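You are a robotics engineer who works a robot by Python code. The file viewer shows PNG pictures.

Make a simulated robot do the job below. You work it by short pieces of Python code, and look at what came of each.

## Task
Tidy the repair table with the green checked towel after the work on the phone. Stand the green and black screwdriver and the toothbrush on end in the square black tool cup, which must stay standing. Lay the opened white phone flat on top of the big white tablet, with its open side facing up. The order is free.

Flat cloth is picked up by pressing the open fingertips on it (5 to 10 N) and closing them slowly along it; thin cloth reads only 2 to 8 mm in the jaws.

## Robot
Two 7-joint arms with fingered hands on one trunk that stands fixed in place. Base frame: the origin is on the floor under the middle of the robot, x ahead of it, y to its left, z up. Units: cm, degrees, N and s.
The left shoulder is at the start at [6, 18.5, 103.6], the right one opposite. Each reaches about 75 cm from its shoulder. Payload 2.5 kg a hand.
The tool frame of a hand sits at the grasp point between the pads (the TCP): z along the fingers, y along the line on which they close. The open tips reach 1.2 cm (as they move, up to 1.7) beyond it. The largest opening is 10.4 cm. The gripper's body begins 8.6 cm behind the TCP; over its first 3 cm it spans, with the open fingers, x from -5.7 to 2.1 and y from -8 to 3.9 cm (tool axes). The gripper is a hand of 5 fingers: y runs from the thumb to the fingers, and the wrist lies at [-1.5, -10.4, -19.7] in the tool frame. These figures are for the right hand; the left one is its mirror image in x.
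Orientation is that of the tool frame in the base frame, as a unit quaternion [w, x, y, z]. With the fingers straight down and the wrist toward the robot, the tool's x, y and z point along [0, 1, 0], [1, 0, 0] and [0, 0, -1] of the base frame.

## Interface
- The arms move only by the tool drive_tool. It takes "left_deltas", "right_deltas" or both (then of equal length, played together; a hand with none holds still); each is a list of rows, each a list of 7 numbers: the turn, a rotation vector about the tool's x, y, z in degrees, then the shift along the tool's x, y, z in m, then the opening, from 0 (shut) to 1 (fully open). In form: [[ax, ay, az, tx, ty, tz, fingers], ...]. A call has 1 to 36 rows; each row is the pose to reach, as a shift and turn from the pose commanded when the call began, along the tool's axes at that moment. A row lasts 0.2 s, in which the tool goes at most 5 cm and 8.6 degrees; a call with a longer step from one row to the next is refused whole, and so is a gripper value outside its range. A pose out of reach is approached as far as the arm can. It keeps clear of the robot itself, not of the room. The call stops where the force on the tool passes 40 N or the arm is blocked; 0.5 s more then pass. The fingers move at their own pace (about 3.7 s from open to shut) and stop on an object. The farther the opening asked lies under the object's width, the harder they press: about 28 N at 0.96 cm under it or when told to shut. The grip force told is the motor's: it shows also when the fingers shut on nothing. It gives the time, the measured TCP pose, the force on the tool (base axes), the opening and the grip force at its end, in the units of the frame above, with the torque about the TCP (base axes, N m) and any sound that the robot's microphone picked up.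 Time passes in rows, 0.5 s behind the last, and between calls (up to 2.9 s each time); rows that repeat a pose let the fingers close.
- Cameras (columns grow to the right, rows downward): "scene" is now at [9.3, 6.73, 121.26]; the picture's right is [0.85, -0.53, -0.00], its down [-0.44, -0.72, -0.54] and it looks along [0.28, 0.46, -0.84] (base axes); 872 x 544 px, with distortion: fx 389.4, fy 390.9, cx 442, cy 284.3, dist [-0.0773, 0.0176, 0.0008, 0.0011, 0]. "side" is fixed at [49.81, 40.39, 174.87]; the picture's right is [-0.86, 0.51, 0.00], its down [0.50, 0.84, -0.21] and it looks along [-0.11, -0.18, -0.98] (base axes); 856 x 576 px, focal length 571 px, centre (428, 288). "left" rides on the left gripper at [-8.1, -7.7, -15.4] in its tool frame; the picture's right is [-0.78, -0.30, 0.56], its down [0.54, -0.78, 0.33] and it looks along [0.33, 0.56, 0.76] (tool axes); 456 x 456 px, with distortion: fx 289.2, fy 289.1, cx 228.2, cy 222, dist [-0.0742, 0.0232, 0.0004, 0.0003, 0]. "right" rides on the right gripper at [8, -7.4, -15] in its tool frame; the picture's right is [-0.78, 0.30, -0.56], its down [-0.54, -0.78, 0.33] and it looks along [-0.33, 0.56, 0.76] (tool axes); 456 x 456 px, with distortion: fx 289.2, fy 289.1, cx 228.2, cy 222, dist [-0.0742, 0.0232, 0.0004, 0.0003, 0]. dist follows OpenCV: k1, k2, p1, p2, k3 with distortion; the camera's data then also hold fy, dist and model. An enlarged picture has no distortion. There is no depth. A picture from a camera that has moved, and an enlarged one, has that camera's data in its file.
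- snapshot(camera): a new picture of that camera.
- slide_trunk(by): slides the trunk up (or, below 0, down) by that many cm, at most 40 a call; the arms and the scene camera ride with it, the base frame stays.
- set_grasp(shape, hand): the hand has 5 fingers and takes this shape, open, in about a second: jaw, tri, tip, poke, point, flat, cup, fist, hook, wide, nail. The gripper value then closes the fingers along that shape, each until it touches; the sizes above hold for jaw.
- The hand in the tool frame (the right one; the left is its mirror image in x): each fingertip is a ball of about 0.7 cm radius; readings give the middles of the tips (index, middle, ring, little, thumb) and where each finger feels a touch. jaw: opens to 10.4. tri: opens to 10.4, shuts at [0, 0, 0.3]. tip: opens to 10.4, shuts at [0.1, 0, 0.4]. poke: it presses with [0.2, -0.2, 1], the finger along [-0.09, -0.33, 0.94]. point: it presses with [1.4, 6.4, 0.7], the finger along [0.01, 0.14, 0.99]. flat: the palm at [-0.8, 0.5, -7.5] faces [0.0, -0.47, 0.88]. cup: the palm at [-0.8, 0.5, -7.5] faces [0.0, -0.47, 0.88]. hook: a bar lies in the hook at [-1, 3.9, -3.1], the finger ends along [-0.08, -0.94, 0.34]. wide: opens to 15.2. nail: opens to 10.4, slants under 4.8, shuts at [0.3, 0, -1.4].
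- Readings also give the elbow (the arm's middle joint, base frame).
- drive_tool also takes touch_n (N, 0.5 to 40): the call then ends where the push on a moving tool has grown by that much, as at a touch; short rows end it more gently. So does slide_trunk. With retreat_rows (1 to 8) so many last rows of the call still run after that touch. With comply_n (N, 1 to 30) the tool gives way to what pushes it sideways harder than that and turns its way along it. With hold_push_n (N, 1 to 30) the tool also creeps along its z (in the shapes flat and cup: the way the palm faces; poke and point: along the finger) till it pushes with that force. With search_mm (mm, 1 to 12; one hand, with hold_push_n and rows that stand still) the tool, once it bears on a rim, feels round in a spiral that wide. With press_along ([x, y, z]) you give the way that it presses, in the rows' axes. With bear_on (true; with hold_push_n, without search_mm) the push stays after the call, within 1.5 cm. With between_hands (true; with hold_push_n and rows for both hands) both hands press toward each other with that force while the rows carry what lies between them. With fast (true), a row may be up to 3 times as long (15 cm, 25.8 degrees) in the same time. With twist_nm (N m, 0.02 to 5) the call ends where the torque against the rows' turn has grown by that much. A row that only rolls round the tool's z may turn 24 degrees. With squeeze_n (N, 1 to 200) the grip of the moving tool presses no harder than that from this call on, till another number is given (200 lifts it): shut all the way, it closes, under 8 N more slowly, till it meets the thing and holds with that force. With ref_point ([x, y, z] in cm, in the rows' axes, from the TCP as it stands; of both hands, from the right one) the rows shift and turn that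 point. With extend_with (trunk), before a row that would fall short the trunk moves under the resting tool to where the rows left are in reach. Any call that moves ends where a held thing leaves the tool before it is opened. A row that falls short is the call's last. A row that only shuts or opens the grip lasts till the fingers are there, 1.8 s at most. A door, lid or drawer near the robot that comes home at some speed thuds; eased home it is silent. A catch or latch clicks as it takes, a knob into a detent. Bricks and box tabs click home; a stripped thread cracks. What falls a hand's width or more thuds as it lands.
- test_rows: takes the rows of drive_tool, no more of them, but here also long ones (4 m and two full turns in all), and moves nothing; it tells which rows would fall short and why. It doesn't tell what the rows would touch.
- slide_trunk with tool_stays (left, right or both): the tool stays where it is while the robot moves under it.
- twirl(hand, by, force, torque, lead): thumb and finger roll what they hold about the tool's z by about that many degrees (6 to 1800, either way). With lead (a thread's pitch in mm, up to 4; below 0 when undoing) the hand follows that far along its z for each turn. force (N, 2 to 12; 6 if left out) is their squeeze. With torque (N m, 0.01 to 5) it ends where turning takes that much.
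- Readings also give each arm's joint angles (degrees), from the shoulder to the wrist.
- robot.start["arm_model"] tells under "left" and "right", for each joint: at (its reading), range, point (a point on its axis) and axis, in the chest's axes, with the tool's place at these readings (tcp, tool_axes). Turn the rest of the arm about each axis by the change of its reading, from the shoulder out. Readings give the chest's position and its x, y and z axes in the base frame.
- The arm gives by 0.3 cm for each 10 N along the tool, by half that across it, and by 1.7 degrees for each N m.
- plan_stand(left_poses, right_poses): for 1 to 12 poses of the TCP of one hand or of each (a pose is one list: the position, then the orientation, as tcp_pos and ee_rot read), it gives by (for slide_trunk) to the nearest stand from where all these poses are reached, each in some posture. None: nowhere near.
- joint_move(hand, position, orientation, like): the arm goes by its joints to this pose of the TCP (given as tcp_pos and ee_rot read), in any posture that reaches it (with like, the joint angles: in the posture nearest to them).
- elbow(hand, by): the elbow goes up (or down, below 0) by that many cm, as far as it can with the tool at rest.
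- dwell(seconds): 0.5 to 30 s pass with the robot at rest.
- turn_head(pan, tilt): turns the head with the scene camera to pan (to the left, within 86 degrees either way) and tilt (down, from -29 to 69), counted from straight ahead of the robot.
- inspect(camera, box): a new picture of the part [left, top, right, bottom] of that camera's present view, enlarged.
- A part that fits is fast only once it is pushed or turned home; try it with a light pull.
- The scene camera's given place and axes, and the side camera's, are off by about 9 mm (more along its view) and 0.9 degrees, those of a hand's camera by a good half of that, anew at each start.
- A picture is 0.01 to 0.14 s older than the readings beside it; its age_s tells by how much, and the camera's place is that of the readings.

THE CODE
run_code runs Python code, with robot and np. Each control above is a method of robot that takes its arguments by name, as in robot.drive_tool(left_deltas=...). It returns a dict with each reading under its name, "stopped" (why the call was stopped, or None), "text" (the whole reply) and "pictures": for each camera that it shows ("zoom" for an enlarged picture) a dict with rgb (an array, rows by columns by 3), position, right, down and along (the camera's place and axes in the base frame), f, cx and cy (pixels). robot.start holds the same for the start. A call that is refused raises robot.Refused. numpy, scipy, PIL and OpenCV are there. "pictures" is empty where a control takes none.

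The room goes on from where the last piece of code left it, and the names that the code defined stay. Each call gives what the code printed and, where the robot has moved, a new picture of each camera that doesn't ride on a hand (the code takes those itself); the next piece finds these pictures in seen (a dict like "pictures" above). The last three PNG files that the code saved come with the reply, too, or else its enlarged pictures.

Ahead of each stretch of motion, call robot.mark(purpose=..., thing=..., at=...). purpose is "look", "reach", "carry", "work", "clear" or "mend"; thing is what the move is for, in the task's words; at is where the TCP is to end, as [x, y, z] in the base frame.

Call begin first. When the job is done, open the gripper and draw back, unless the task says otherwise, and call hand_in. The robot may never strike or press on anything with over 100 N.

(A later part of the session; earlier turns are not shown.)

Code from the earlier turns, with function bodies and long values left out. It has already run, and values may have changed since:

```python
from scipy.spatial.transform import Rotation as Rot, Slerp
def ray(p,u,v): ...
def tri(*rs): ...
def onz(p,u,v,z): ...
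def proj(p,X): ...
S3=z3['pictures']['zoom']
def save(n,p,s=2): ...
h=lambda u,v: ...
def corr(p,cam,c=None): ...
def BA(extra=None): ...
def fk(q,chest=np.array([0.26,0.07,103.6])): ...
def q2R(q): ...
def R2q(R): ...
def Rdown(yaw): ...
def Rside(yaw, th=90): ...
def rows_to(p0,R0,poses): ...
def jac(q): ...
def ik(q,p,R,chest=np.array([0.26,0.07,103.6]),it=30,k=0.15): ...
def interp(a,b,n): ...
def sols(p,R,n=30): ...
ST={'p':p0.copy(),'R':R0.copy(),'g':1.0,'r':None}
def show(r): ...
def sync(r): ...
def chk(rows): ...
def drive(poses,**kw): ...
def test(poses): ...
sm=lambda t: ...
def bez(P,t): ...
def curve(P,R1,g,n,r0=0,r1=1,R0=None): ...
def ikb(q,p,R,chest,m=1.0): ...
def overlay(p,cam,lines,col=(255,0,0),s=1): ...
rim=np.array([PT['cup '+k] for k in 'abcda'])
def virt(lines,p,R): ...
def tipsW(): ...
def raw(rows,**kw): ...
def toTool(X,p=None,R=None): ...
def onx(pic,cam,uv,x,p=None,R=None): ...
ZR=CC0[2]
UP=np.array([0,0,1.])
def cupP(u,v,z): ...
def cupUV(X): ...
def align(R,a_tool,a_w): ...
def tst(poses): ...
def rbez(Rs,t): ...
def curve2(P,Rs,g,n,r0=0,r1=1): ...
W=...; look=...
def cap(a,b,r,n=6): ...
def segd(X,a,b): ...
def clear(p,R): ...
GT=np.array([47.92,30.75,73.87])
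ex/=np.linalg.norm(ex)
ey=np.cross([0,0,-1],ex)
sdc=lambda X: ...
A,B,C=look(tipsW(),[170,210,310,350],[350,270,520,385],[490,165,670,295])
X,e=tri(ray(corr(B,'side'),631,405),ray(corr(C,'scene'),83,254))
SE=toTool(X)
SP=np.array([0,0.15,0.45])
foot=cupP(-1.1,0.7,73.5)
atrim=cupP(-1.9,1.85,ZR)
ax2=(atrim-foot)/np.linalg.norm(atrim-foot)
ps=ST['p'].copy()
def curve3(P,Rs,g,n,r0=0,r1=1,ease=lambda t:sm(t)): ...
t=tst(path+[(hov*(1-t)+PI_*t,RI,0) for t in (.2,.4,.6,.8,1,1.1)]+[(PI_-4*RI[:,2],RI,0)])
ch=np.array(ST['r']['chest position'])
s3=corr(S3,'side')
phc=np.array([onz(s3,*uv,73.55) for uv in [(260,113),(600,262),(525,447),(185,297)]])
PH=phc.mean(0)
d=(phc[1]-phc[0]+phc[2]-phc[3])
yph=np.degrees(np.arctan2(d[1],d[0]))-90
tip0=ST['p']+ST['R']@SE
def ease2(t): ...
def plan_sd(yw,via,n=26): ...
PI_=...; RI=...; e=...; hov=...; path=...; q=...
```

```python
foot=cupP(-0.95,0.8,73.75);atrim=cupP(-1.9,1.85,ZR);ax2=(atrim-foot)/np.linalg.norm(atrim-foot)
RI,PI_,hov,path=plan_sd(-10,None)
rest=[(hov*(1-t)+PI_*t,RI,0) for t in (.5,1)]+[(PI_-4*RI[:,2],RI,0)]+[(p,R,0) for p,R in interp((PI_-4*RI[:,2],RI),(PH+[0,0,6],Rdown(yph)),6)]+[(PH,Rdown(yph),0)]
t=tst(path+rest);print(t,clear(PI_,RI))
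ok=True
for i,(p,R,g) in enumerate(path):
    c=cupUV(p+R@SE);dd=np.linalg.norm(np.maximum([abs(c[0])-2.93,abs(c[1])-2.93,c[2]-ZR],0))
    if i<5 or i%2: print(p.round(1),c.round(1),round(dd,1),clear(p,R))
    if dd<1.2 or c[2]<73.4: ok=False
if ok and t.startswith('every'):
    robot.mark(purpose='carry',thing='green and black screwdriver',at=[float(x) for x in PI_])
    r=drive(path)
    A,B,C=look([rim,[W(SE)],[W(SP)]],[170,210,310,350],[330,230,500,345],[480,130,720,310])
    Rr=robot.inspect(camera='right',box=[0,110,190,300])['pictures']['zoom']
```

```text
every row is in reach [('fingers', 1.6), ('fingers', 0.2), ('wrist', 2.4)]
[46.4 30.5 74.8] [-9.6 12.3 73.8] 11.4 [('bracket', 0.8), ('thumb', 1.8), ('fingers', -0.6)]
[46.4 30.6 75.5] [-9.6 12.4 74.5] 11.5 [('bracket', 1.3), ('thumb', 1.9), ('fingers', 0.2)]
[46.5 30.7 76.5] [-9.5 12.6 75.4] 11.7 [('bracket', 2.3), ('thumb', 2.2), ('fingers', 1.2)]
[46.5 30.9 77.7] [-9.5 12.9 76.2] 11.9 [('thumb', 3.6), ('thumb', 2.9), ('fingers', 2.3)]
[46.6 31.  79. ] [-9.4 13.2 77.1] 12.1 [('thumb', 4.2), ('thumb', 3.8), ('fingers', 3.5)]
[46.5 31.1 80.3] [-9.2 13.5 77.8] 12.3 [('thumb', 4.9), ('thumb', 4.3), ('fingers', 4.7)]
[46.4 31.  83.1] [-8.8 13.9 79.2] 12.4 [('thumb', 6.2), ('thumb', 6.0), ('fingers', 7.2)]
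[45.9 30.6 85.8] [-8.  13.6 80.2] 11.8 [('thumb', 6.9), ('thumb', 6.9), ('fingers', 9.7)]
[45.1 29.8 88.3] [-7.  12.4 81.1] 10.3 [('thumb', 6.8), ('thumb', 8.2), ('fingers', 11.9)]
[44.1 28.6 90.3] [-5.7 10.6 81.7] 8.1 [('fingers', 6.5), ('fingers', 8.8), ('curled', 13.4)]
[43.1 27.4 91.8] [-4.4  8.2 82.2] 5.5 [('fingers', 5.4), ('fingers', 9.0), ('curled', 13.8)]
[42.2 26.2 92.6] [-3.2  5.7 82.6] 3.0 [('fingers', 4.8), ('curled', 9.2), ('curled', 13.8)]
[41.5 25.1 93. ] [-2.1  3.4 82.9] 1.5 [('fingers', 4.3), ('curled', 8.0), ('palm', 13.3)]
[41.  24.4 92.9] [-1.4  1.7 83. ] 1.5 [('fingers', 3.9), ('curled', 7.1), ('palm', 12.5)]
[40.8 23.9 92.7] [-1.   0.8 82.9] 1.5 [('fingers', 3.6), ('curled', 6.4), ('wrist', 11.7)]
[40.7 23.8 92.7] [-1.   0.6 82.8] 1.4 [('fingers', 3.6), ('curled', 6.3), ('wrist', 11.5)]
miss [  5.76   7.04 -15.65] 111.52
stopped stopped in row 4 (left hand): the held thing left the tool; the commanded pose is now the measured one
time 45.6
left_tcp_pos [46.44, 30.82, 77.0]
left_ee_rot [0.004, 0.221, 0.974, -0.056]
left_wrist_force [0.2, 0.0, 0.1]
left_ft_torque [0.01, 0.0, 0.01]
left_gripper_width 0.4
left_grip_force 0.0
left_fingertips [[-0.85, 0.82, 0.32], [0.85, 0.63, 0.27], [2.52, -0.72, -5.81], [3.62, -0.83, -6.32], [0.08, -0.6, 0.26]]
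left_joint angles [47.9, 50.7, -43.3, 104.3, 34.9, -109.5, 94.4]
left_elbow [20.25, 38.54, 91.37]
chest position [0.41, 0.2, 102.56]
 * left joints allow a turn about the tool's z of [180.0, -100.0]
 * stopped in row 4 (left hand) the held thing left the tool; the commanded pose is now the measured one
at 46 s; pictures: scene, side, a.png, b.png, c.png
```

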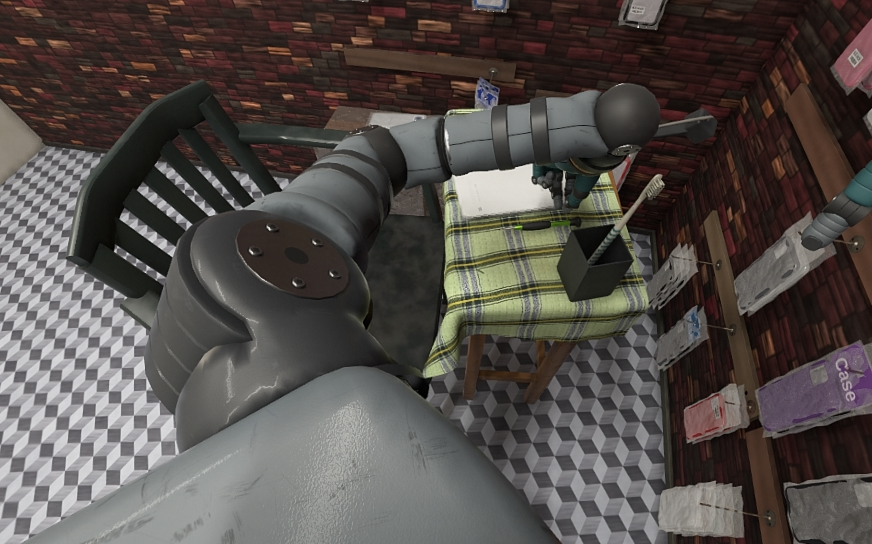

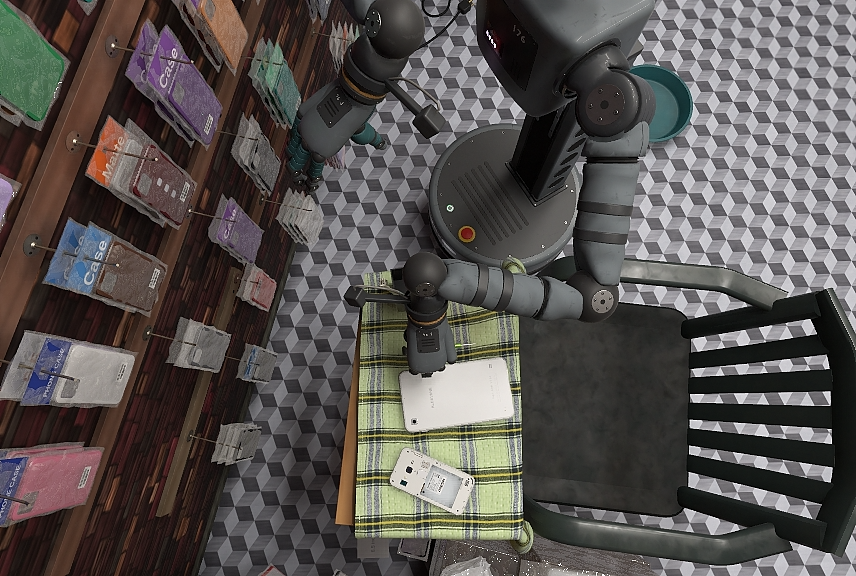

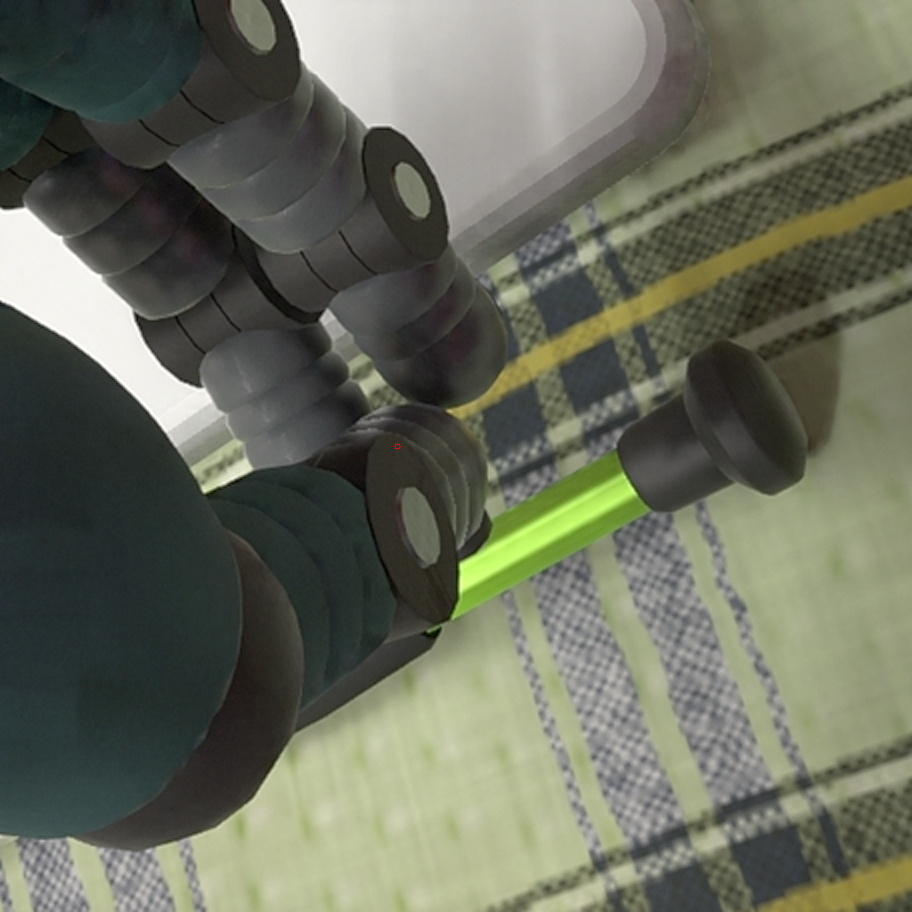

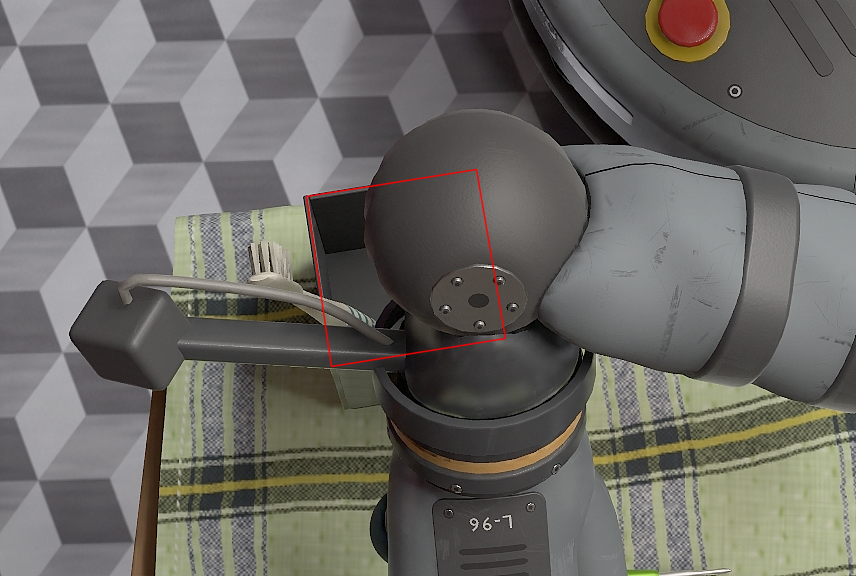

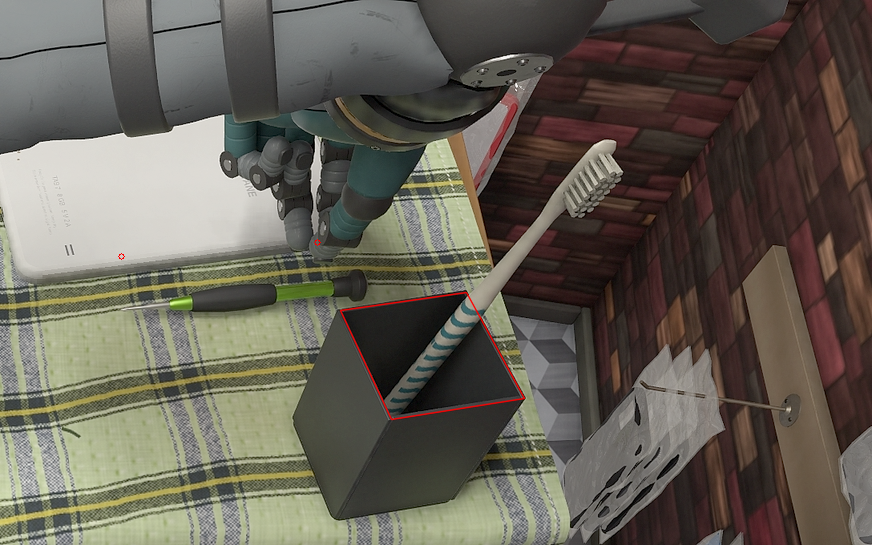

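```python
ca=corr(A,'left');cc=corr(C,'scene')
B=robot.inspect(camera='side',box=[350,270,520,385])['pictures']['zoom'];save('a.png',B,1)
# axis from silhouette mid-lines in two views
def plane(p,a,b):
    o,d1=ray(p,*a);_,d2=ray(p,*b);n=np.cross(d1,d2);return n/np.linalg.norm(n),o
n2,o2=plane(cc,(122,309),(333,289))
for uv in [(632,481),(540,537),(470,578)]:
    o,d=ray(ca,*h(*uv));X=o+d*((o2-o)@n2)/(d@n2);print(X,sdc(X),sdc(onz(ca,*h(*uv),73.65)))
for uv,z in [((122,309),73.35),((276,293),73.6),((333,289),73.68)]: print(sdc(onz(cc,*uv,z)))
for uv in [(560,213),(480,277),(190,468)]: print('tab low edge',sdc(onz(ca,*h(*uv),73.1)))
```

```text
[47.19 29.87 73.39] [ 0.3  -1.1  73.39] [ 0.22 -1.17 73.65]
[46.04 30.34 73.47] [ 1.55 -1.14 73.47] [ 1.48 -1.19 73.65]
[45.14 30.73 73.51] [ 2.52 -1.16 73.51] [ 2.46 -1.2  73.65]
[11.29 -0.87 73.35]
[ 3.02 -1.13 73.6 ]
[-0.02 -1.34 73.68]
tab low edge [-0.27  2.21 73.1 ]
tab low edge [ 1.    2.07 73.1 ]
tab low edge [ 5.72  2.01 73.1 ]
at 46 s; pictures: a.png
```

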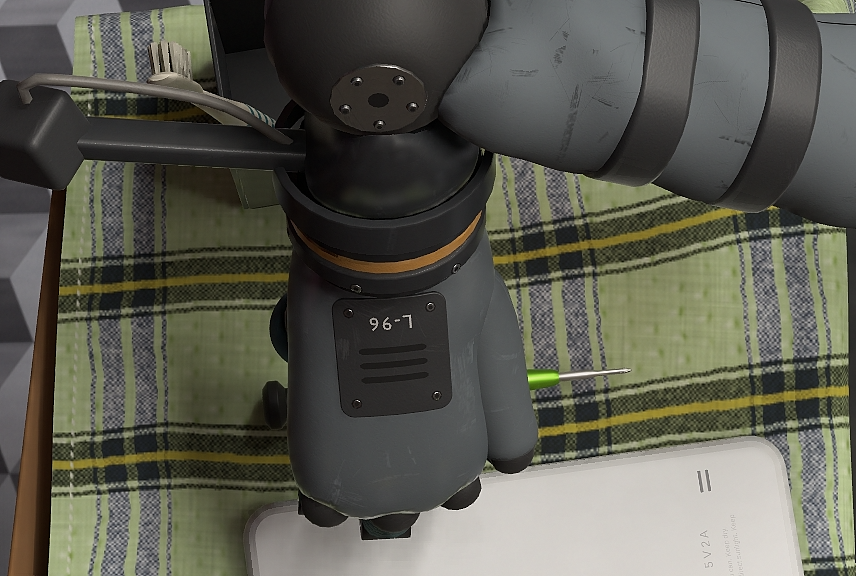

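```python
RS=Rdown(64.5)@Rot.from_rotvec([np.radians(5.7),0,0]).as_matrix()
Xc=GT+1.5*ex-1.17*ey;Xc[2]=73.6
PS=Xc-RS@[0,0,0.4];print(PS,clear(PS,RS))
robot.mark(purpose='mend',thing='green and black screwdriver',at=[float(x) for x in PS])
ps=ST['p'].copy();sl=Slerp([0,1],Rot.from_matrix([ST['R'],RS]))
path=[(ps+(PS-ps)*np.array([s,s,f]),sl(s).as_matrix(),.135) for f,s in [(.06,.3),(.2,.7),(.38,1),(.56,1),(.72,1),(.84,1),(.92,1),(.98,1),(1.03,1),(1.08,1)]]
r=drive(path,touch_n=3)
for t in tipsW(): print(sdc(t[0]))
A,B,C=look(tipsW(),[170,210,310,350],[350,270,520,385],[490,165,670,295])
```

```text
[46.09 30.34 74.  ] [('bracket', 0.6), ('thumb', 1.7), ('fingers', -1.4)]
miss [0.18 0.04 0.69] 0.14
stopped stopped in row 9 (left hand): the force on the tool changed by as much as was asked; the commanded pose now lies on the row's line, as far along as the tool got
time 48.0
left_tcp_pos [46.27, 30.38, 74.45]
left_ee_rot [-0.01, 0.221, 0.974, -0.048]
left_wrist_force [0.1, -0.5, 0.7]
left_ft_torque [0.06, -0.01, 0.0]
left_gripper_width 1.45
left_grip_force 0.0
left_fingertips [[-0.88, 1.34, 0.4], [0.88, 1.49, 0.44], [2.54, -0.65, -5.63], [3.59, -0.79, -6.17], [-0.08, -1.43, 0.3]]
left_joint angles [45.6, 49.0, -45.5, 102.8, 32.1, -108.2, 95.3]
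left_elbow [20.41, 37.97, 90.58]
chest position [0.41, 0.16, 102.56]
 * left_touch [None, [0.85, 3.27, 0.09], None, None, None]
 * left joints allow a turn about the tool's z of [180.0, -100.0]
 * stopped in row 9 (left hand) the force on the tool changed by as much as was asked; the commanded pose now lies on the row's line, as far along as the tool got
[ 0.44  0.26 73.92]
[ 2.2   0.44 73.86]
[ 3.9  -1.05 80.11]
[ 4.96 -1.12 80.66]
[ 1.3  -2.47 74.29]
at 48 s; pictures: scene, side, a.png, b.png, c.png
```

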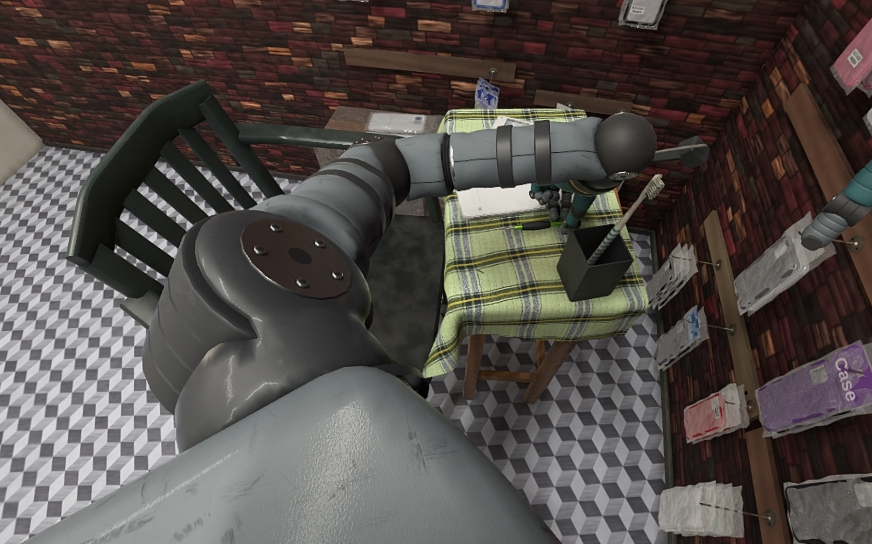

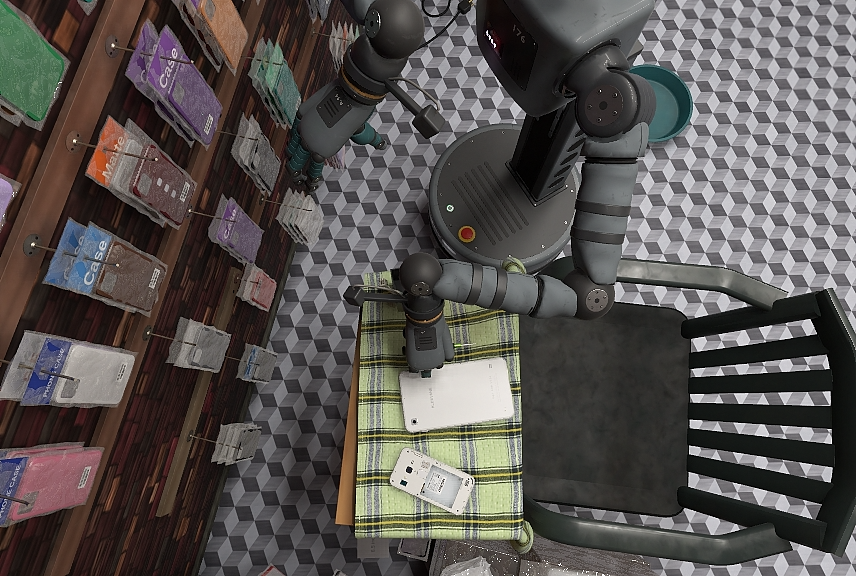

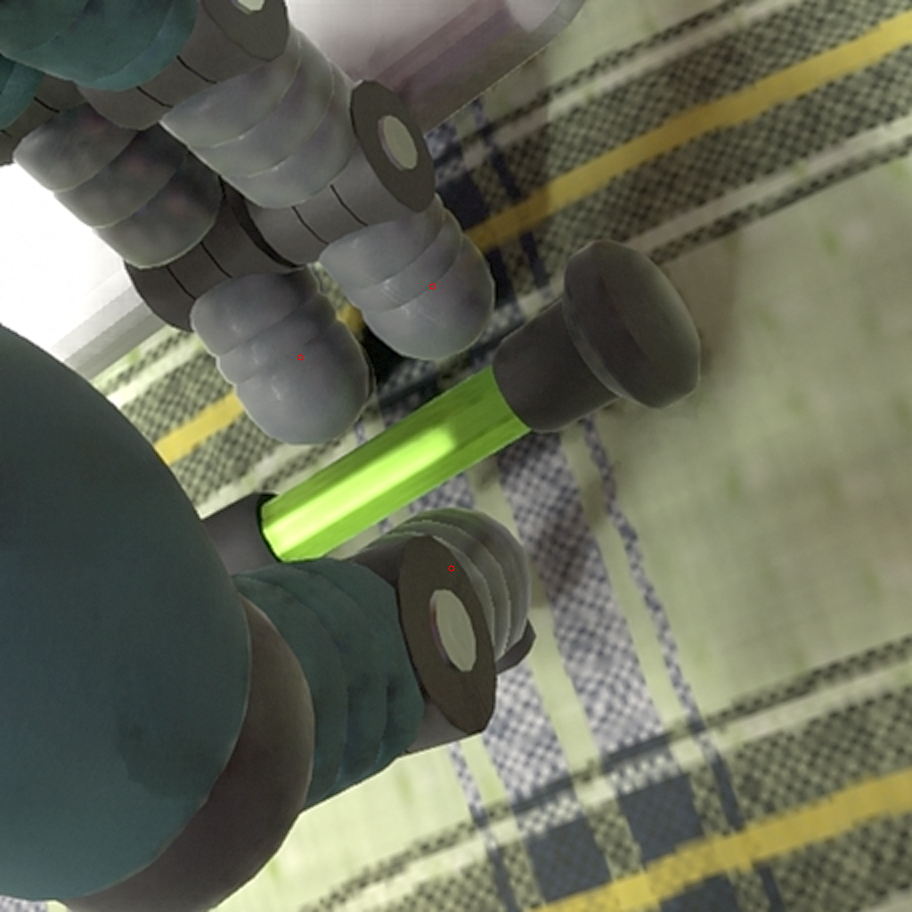

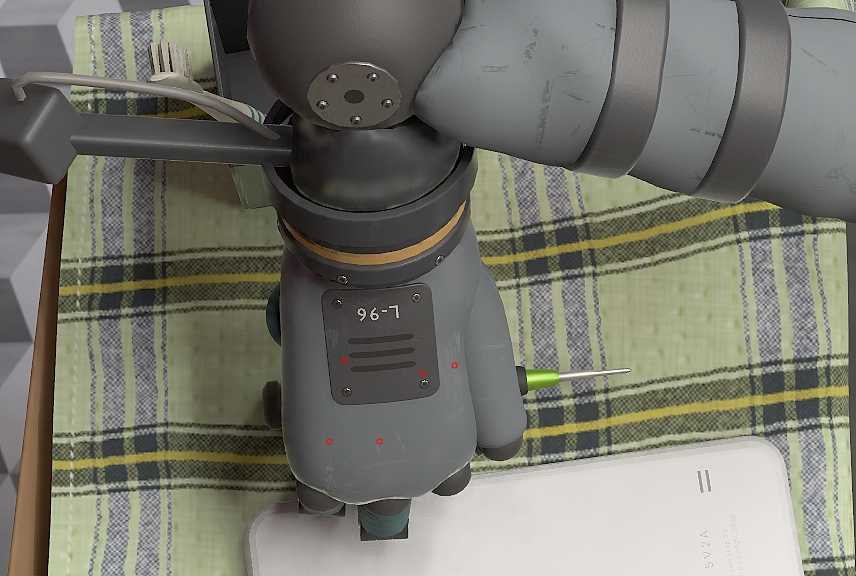

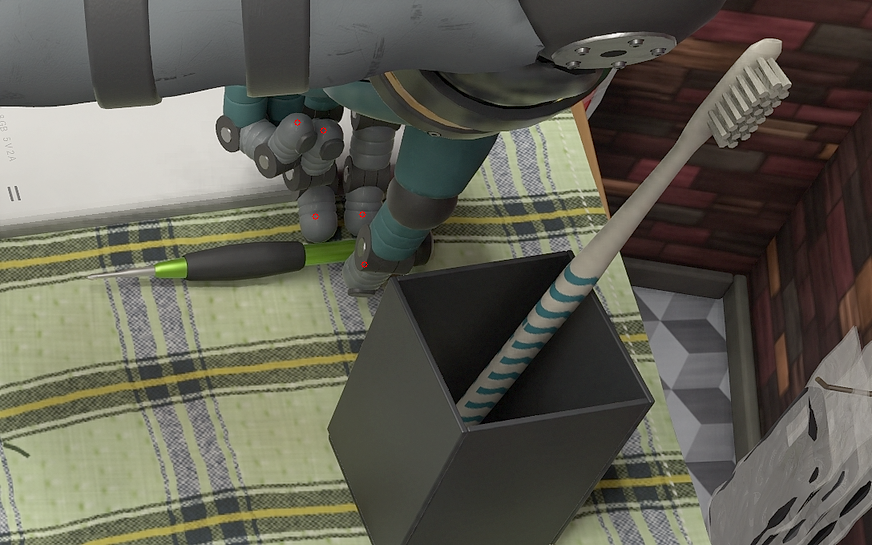

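```python
ps=ST['p'].copy();R2=ST['R'].copy()
path=[(ps-a*ey-b*UP+0.15*ex,R2,.135) for a,b in [(0.3,0.0),(0.48,0.12),(0.52,0.3),(0.52,0.45),(0.52,0.6),(0.52,0.72)]]
print(clear(ps,R2),clear(*path[-3][:2]))
r=drive(path,touch_n=3)
for t in tipsW(): print(sdc(t[0]))
A,B,C=look(tipsW(),[170,210,310,350],[350,270,520,385],[490,165,670,295])
```

```text
[('bracket', 0.8), ('thumb', 1.8), ('fingers', -0.9)] [('bracket', 0.2), ('thumb', 1.3), ('fingers', -1.4)]
miss [-0.1  -0.1   0.74] 0.0
stopped stopped in row 4 (left hand): the force on the tool changed by as much as was asked; the commanded pose now lies on the row's line, as far along as the tool got
time 49.2
left_tcp_pos [45.82, 29.87, 74.47]
left_ee_rot [-0.01, 0.221, 0.974, -0.048]
left_wrist_force [-0.4, 0.0, 0.9]
left_ft_torque [0.02, -0.01, 0.04]
left_gripper_width 1.51
left_grip_force 0.0
left_fingertips [[-0.88, 1.34, 0.4], [0.88, 1.49, 0.44], [2.54, -0.65, -5.63], [3.59, -0.79, -6.17], [-0.08, -1.43, 0.3]]
left_joint angles [45.2, 48.7, -45.5, 104.1, 32.0, -109.1, 96.2]
left_elbow [20.67, 38.01, 90.33]
chest position [0.43, 0.19, 102.56]
 * left joints allow a turn about the tool's z of [180.0, -110.0]
 * stopped in row 4 (left hand) the force on the tool changed by as much as was asked; the commanded pose now lies on the row's line, as far along as the tool got
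[ 0.64 -0.39 73.94]
[ 2.4  -0.21 73.88]
[ 4.1  -1.7  80.13]
[ 5.16 -1.77 80.68]
[ 1.51 -3.12 74.31]
at 49 s; pictures: scene, side, a.png, b.png, c.png
```

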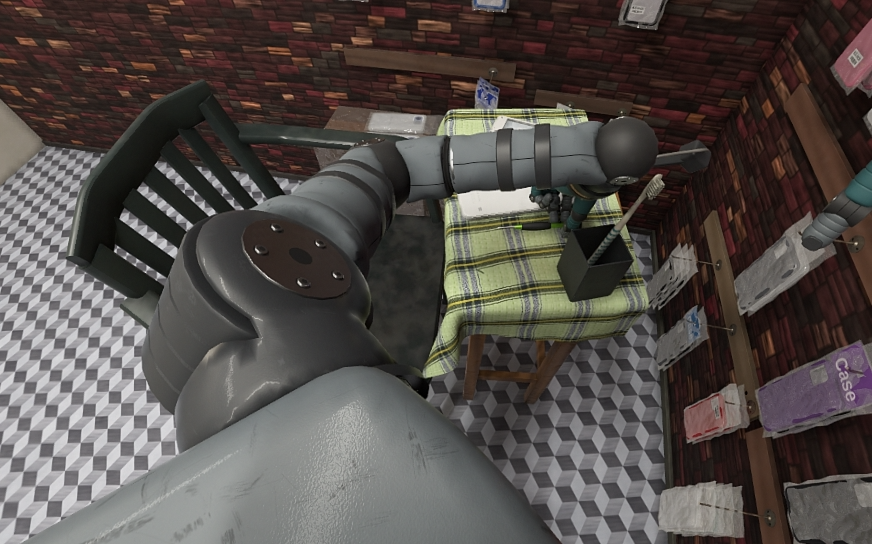

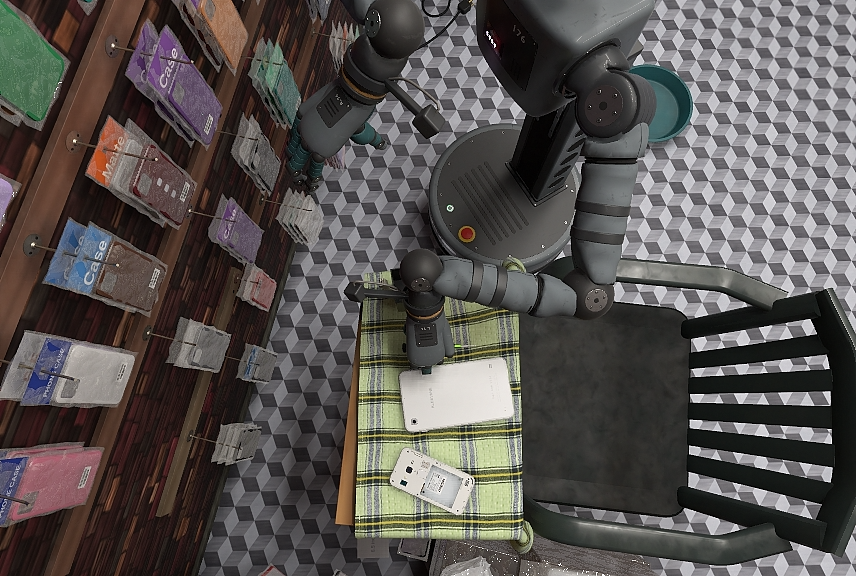

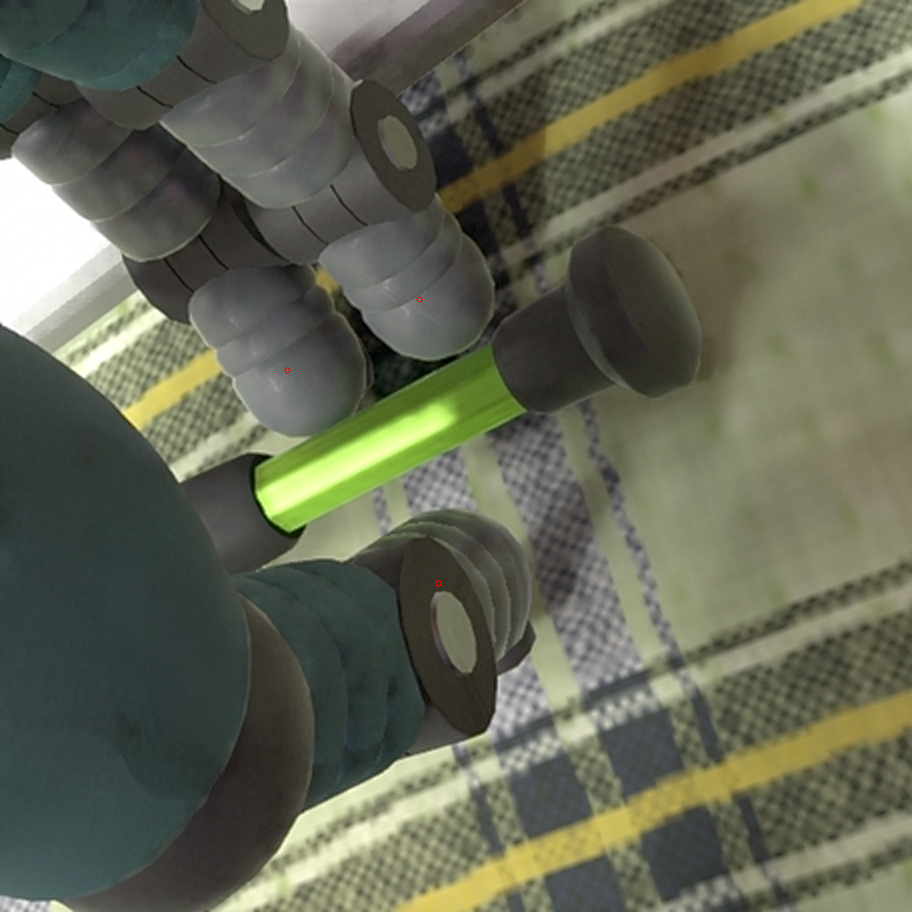

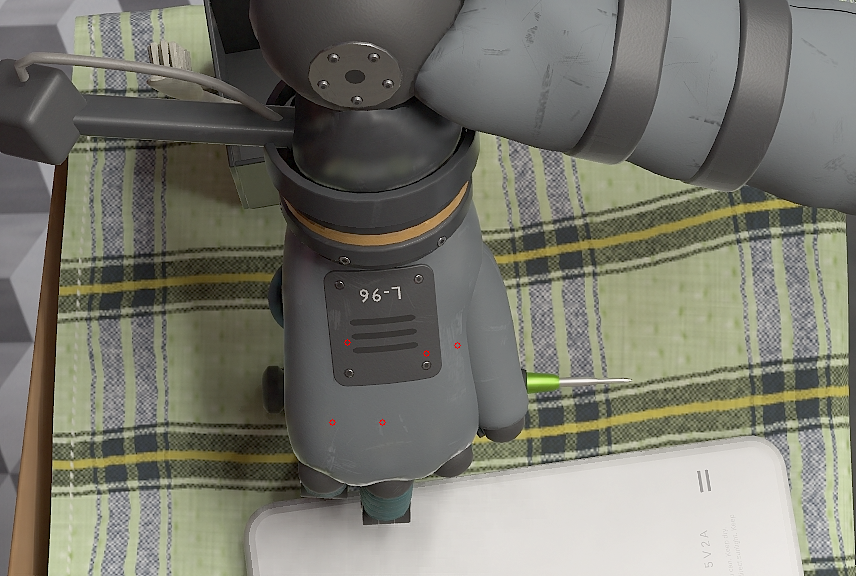

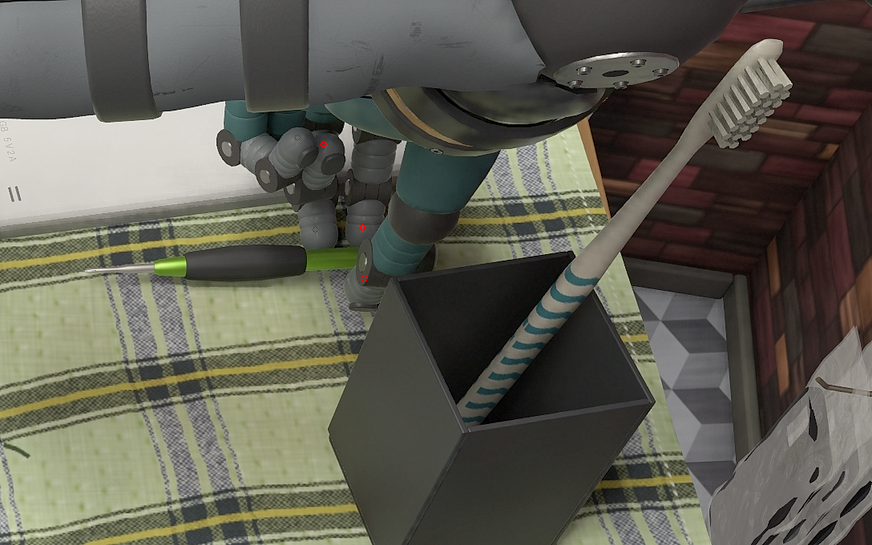

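```python
ps=ST['p'].copy();R2=ST['R'].copy()
path=[(ps+a*ey-b*UP,R2,g) for a,b,g in [(0.03,0.25,.135),(0.08,0.45,.135),(0.15,0.55,0),(0.15,0.55,0),(0.15,0.55,0),(0.15,0.55,0),(0.15,0.55,0),(0.15,0.55,0),(0.15,0.55,0)]]
r=drive(path,squeeze_n=8)
for t in tipsW(): print(sdc(t[0]))
A,B,C=look(tipsW(),[170,210,310,350],[350,270,520,385],[490,165,670,295])
```

```text
miss [0.15 0.35 0.38] 0.85
stopped None
time 51.5
left_tcp_pos [46.03, 30.36, 74.3]
left_ee_rot [-0.005, 0.219, 0.975, -0.043]
left_wrist_force [1.5, 3.8, 10.1]
left_ft_torque [0.09, -0.09, -0.02]
left_gripper_width 0.17
left_grip_force 8.4
left_fingertips [[-0.85, 0.78, 0.39], [0.8, 0.75, 0.42], [2.51, -0.7, -6.21], [3.62, -0.81, -6.73], [0.02, -0.81, 0.24]]
left_joint angles [44.9, 49.0, -45.4, 103.5, 31.3, -108.2, 96.1]
left_elbow [20.19, 37.94, 90.43]
chest position [0.22, 0.22, 102.55]
 * left_mean force [1.49, 3.19, 10.68]
 * left_touch [[-0.78, 0.42, 0.58], [0.81, 0.28, 0.45], None, None, [-0.03, -0.45, 0.35]]
 * right_mean force [0.18, -0.31, 0.11]
 * left joints allow a turn about the tool's z of [180.0, -100.0]
[ 0.7  -0.4  73.85]
[ 2.35 -0.41 73.81]
[ 4.13 -1.25 80.52]
[ 5.25 -1.29 81.04]
[ 1.6  -1.96 74.13]
at 52 s; pictures: scene, side, a.png, b.png, c.png
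```

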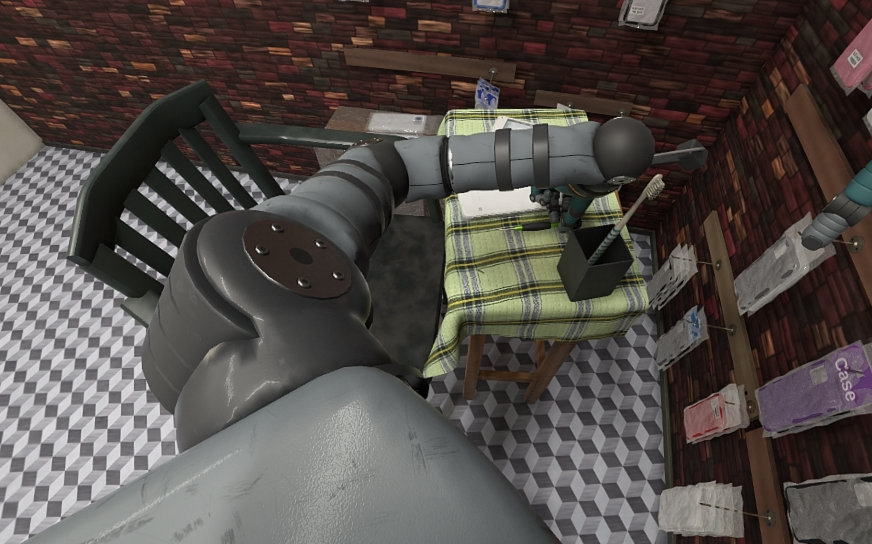

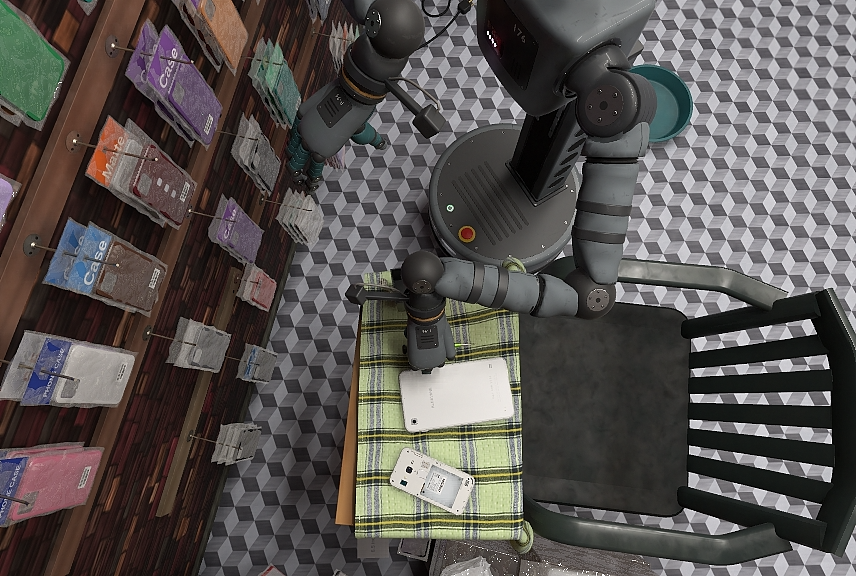

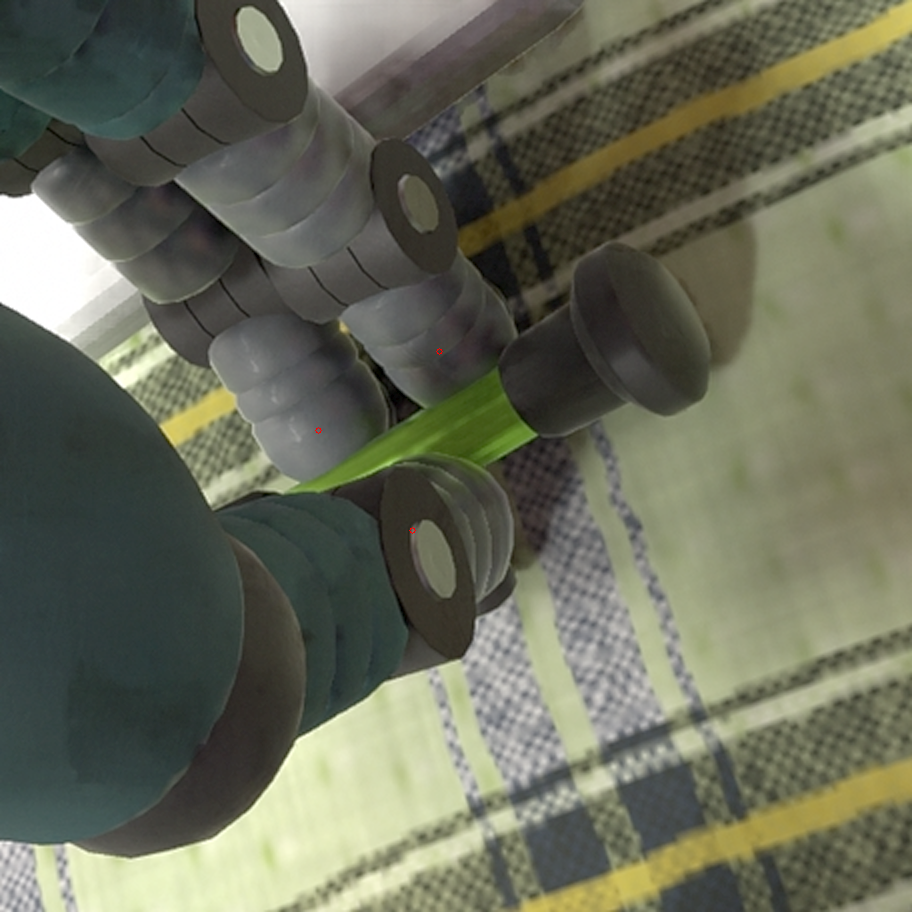

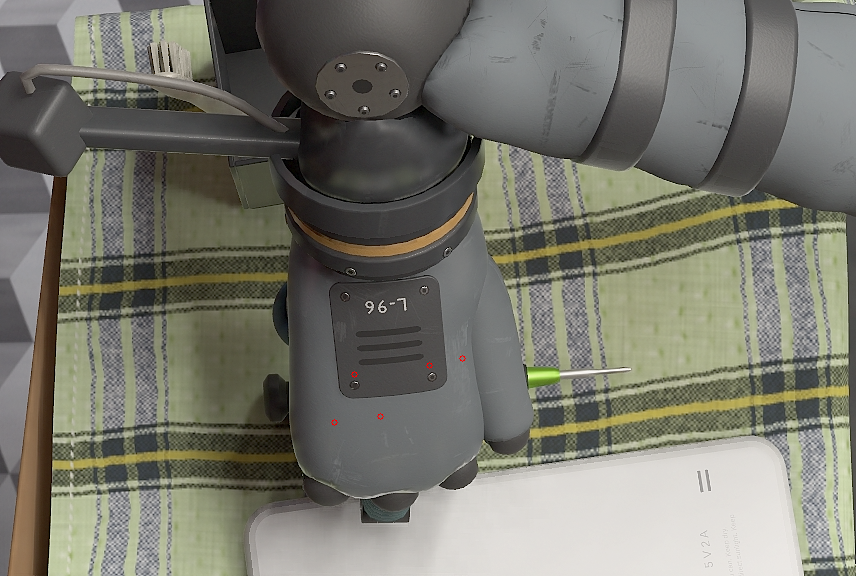

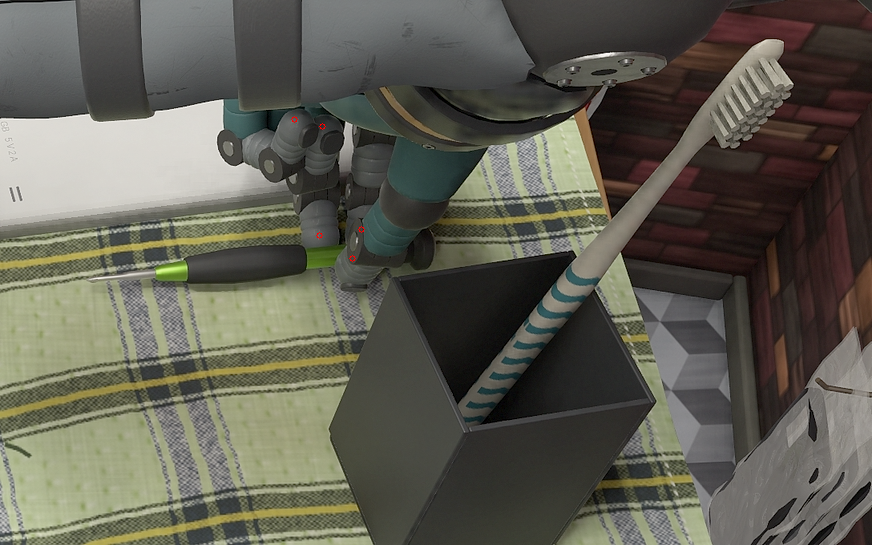

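```python
pm=ST['p'].copy();ST['p']=np.array(path[-1][0]);ST['R']=path[-1][1]
robot.mark(purpose='carry',thing='green and black screwdriver',at=[float(x) for x in PI_])
path=[(pm+a*ey+b*UP,R2,0) for a,b in [(-0.15,-0.1),(0,0.25),(0.1,0.7),(0.2,1.3)]]
r=drive(path)
A,B,C=look(tipsW(),[170,210,310,350],[350,270,520,385],[490,165,670,295])
```

```text
miss [-0.15  0.13 -0.13] 0.11
stopped None
time 52.7
left_tcp_pos [45.96, 30.67, 75.47]
left_ee_rot [-0.01, 0.221, 0.974, -0.049]
left_wrist_force [0.3, 0.0, 0.6]
left_ft_torque [-0.05, -0.02, -0.05]
left_gripper_width 0.17
left_grip_force 7.8
left_fingertips [[-0.85, 0.78, 0.39], [0.9, 0.84, 0.39], [2.48, -0.53, -6.41], [3.73, -0.58, -6.96], [0.02, -0.81, 0.24]]
left_joint angles [46.3, 49.6, -44.3, 103.8, 33.0, -109.7, 94.5]
left_elbow [20.49, 38.16, 90.89]
chest position [0.35, 0.19, 102.49]
 * left_touch [[-0.94, 0.31, 0.4], [0.94, 0.25, 0.52], None, None, [0.03, -0.4, 0.34]]
 * left joints allow a turn about the tool's z of [180.0, -100.0]
at 53 s; pictures: scene, side, a.png, b.png, c.png
```

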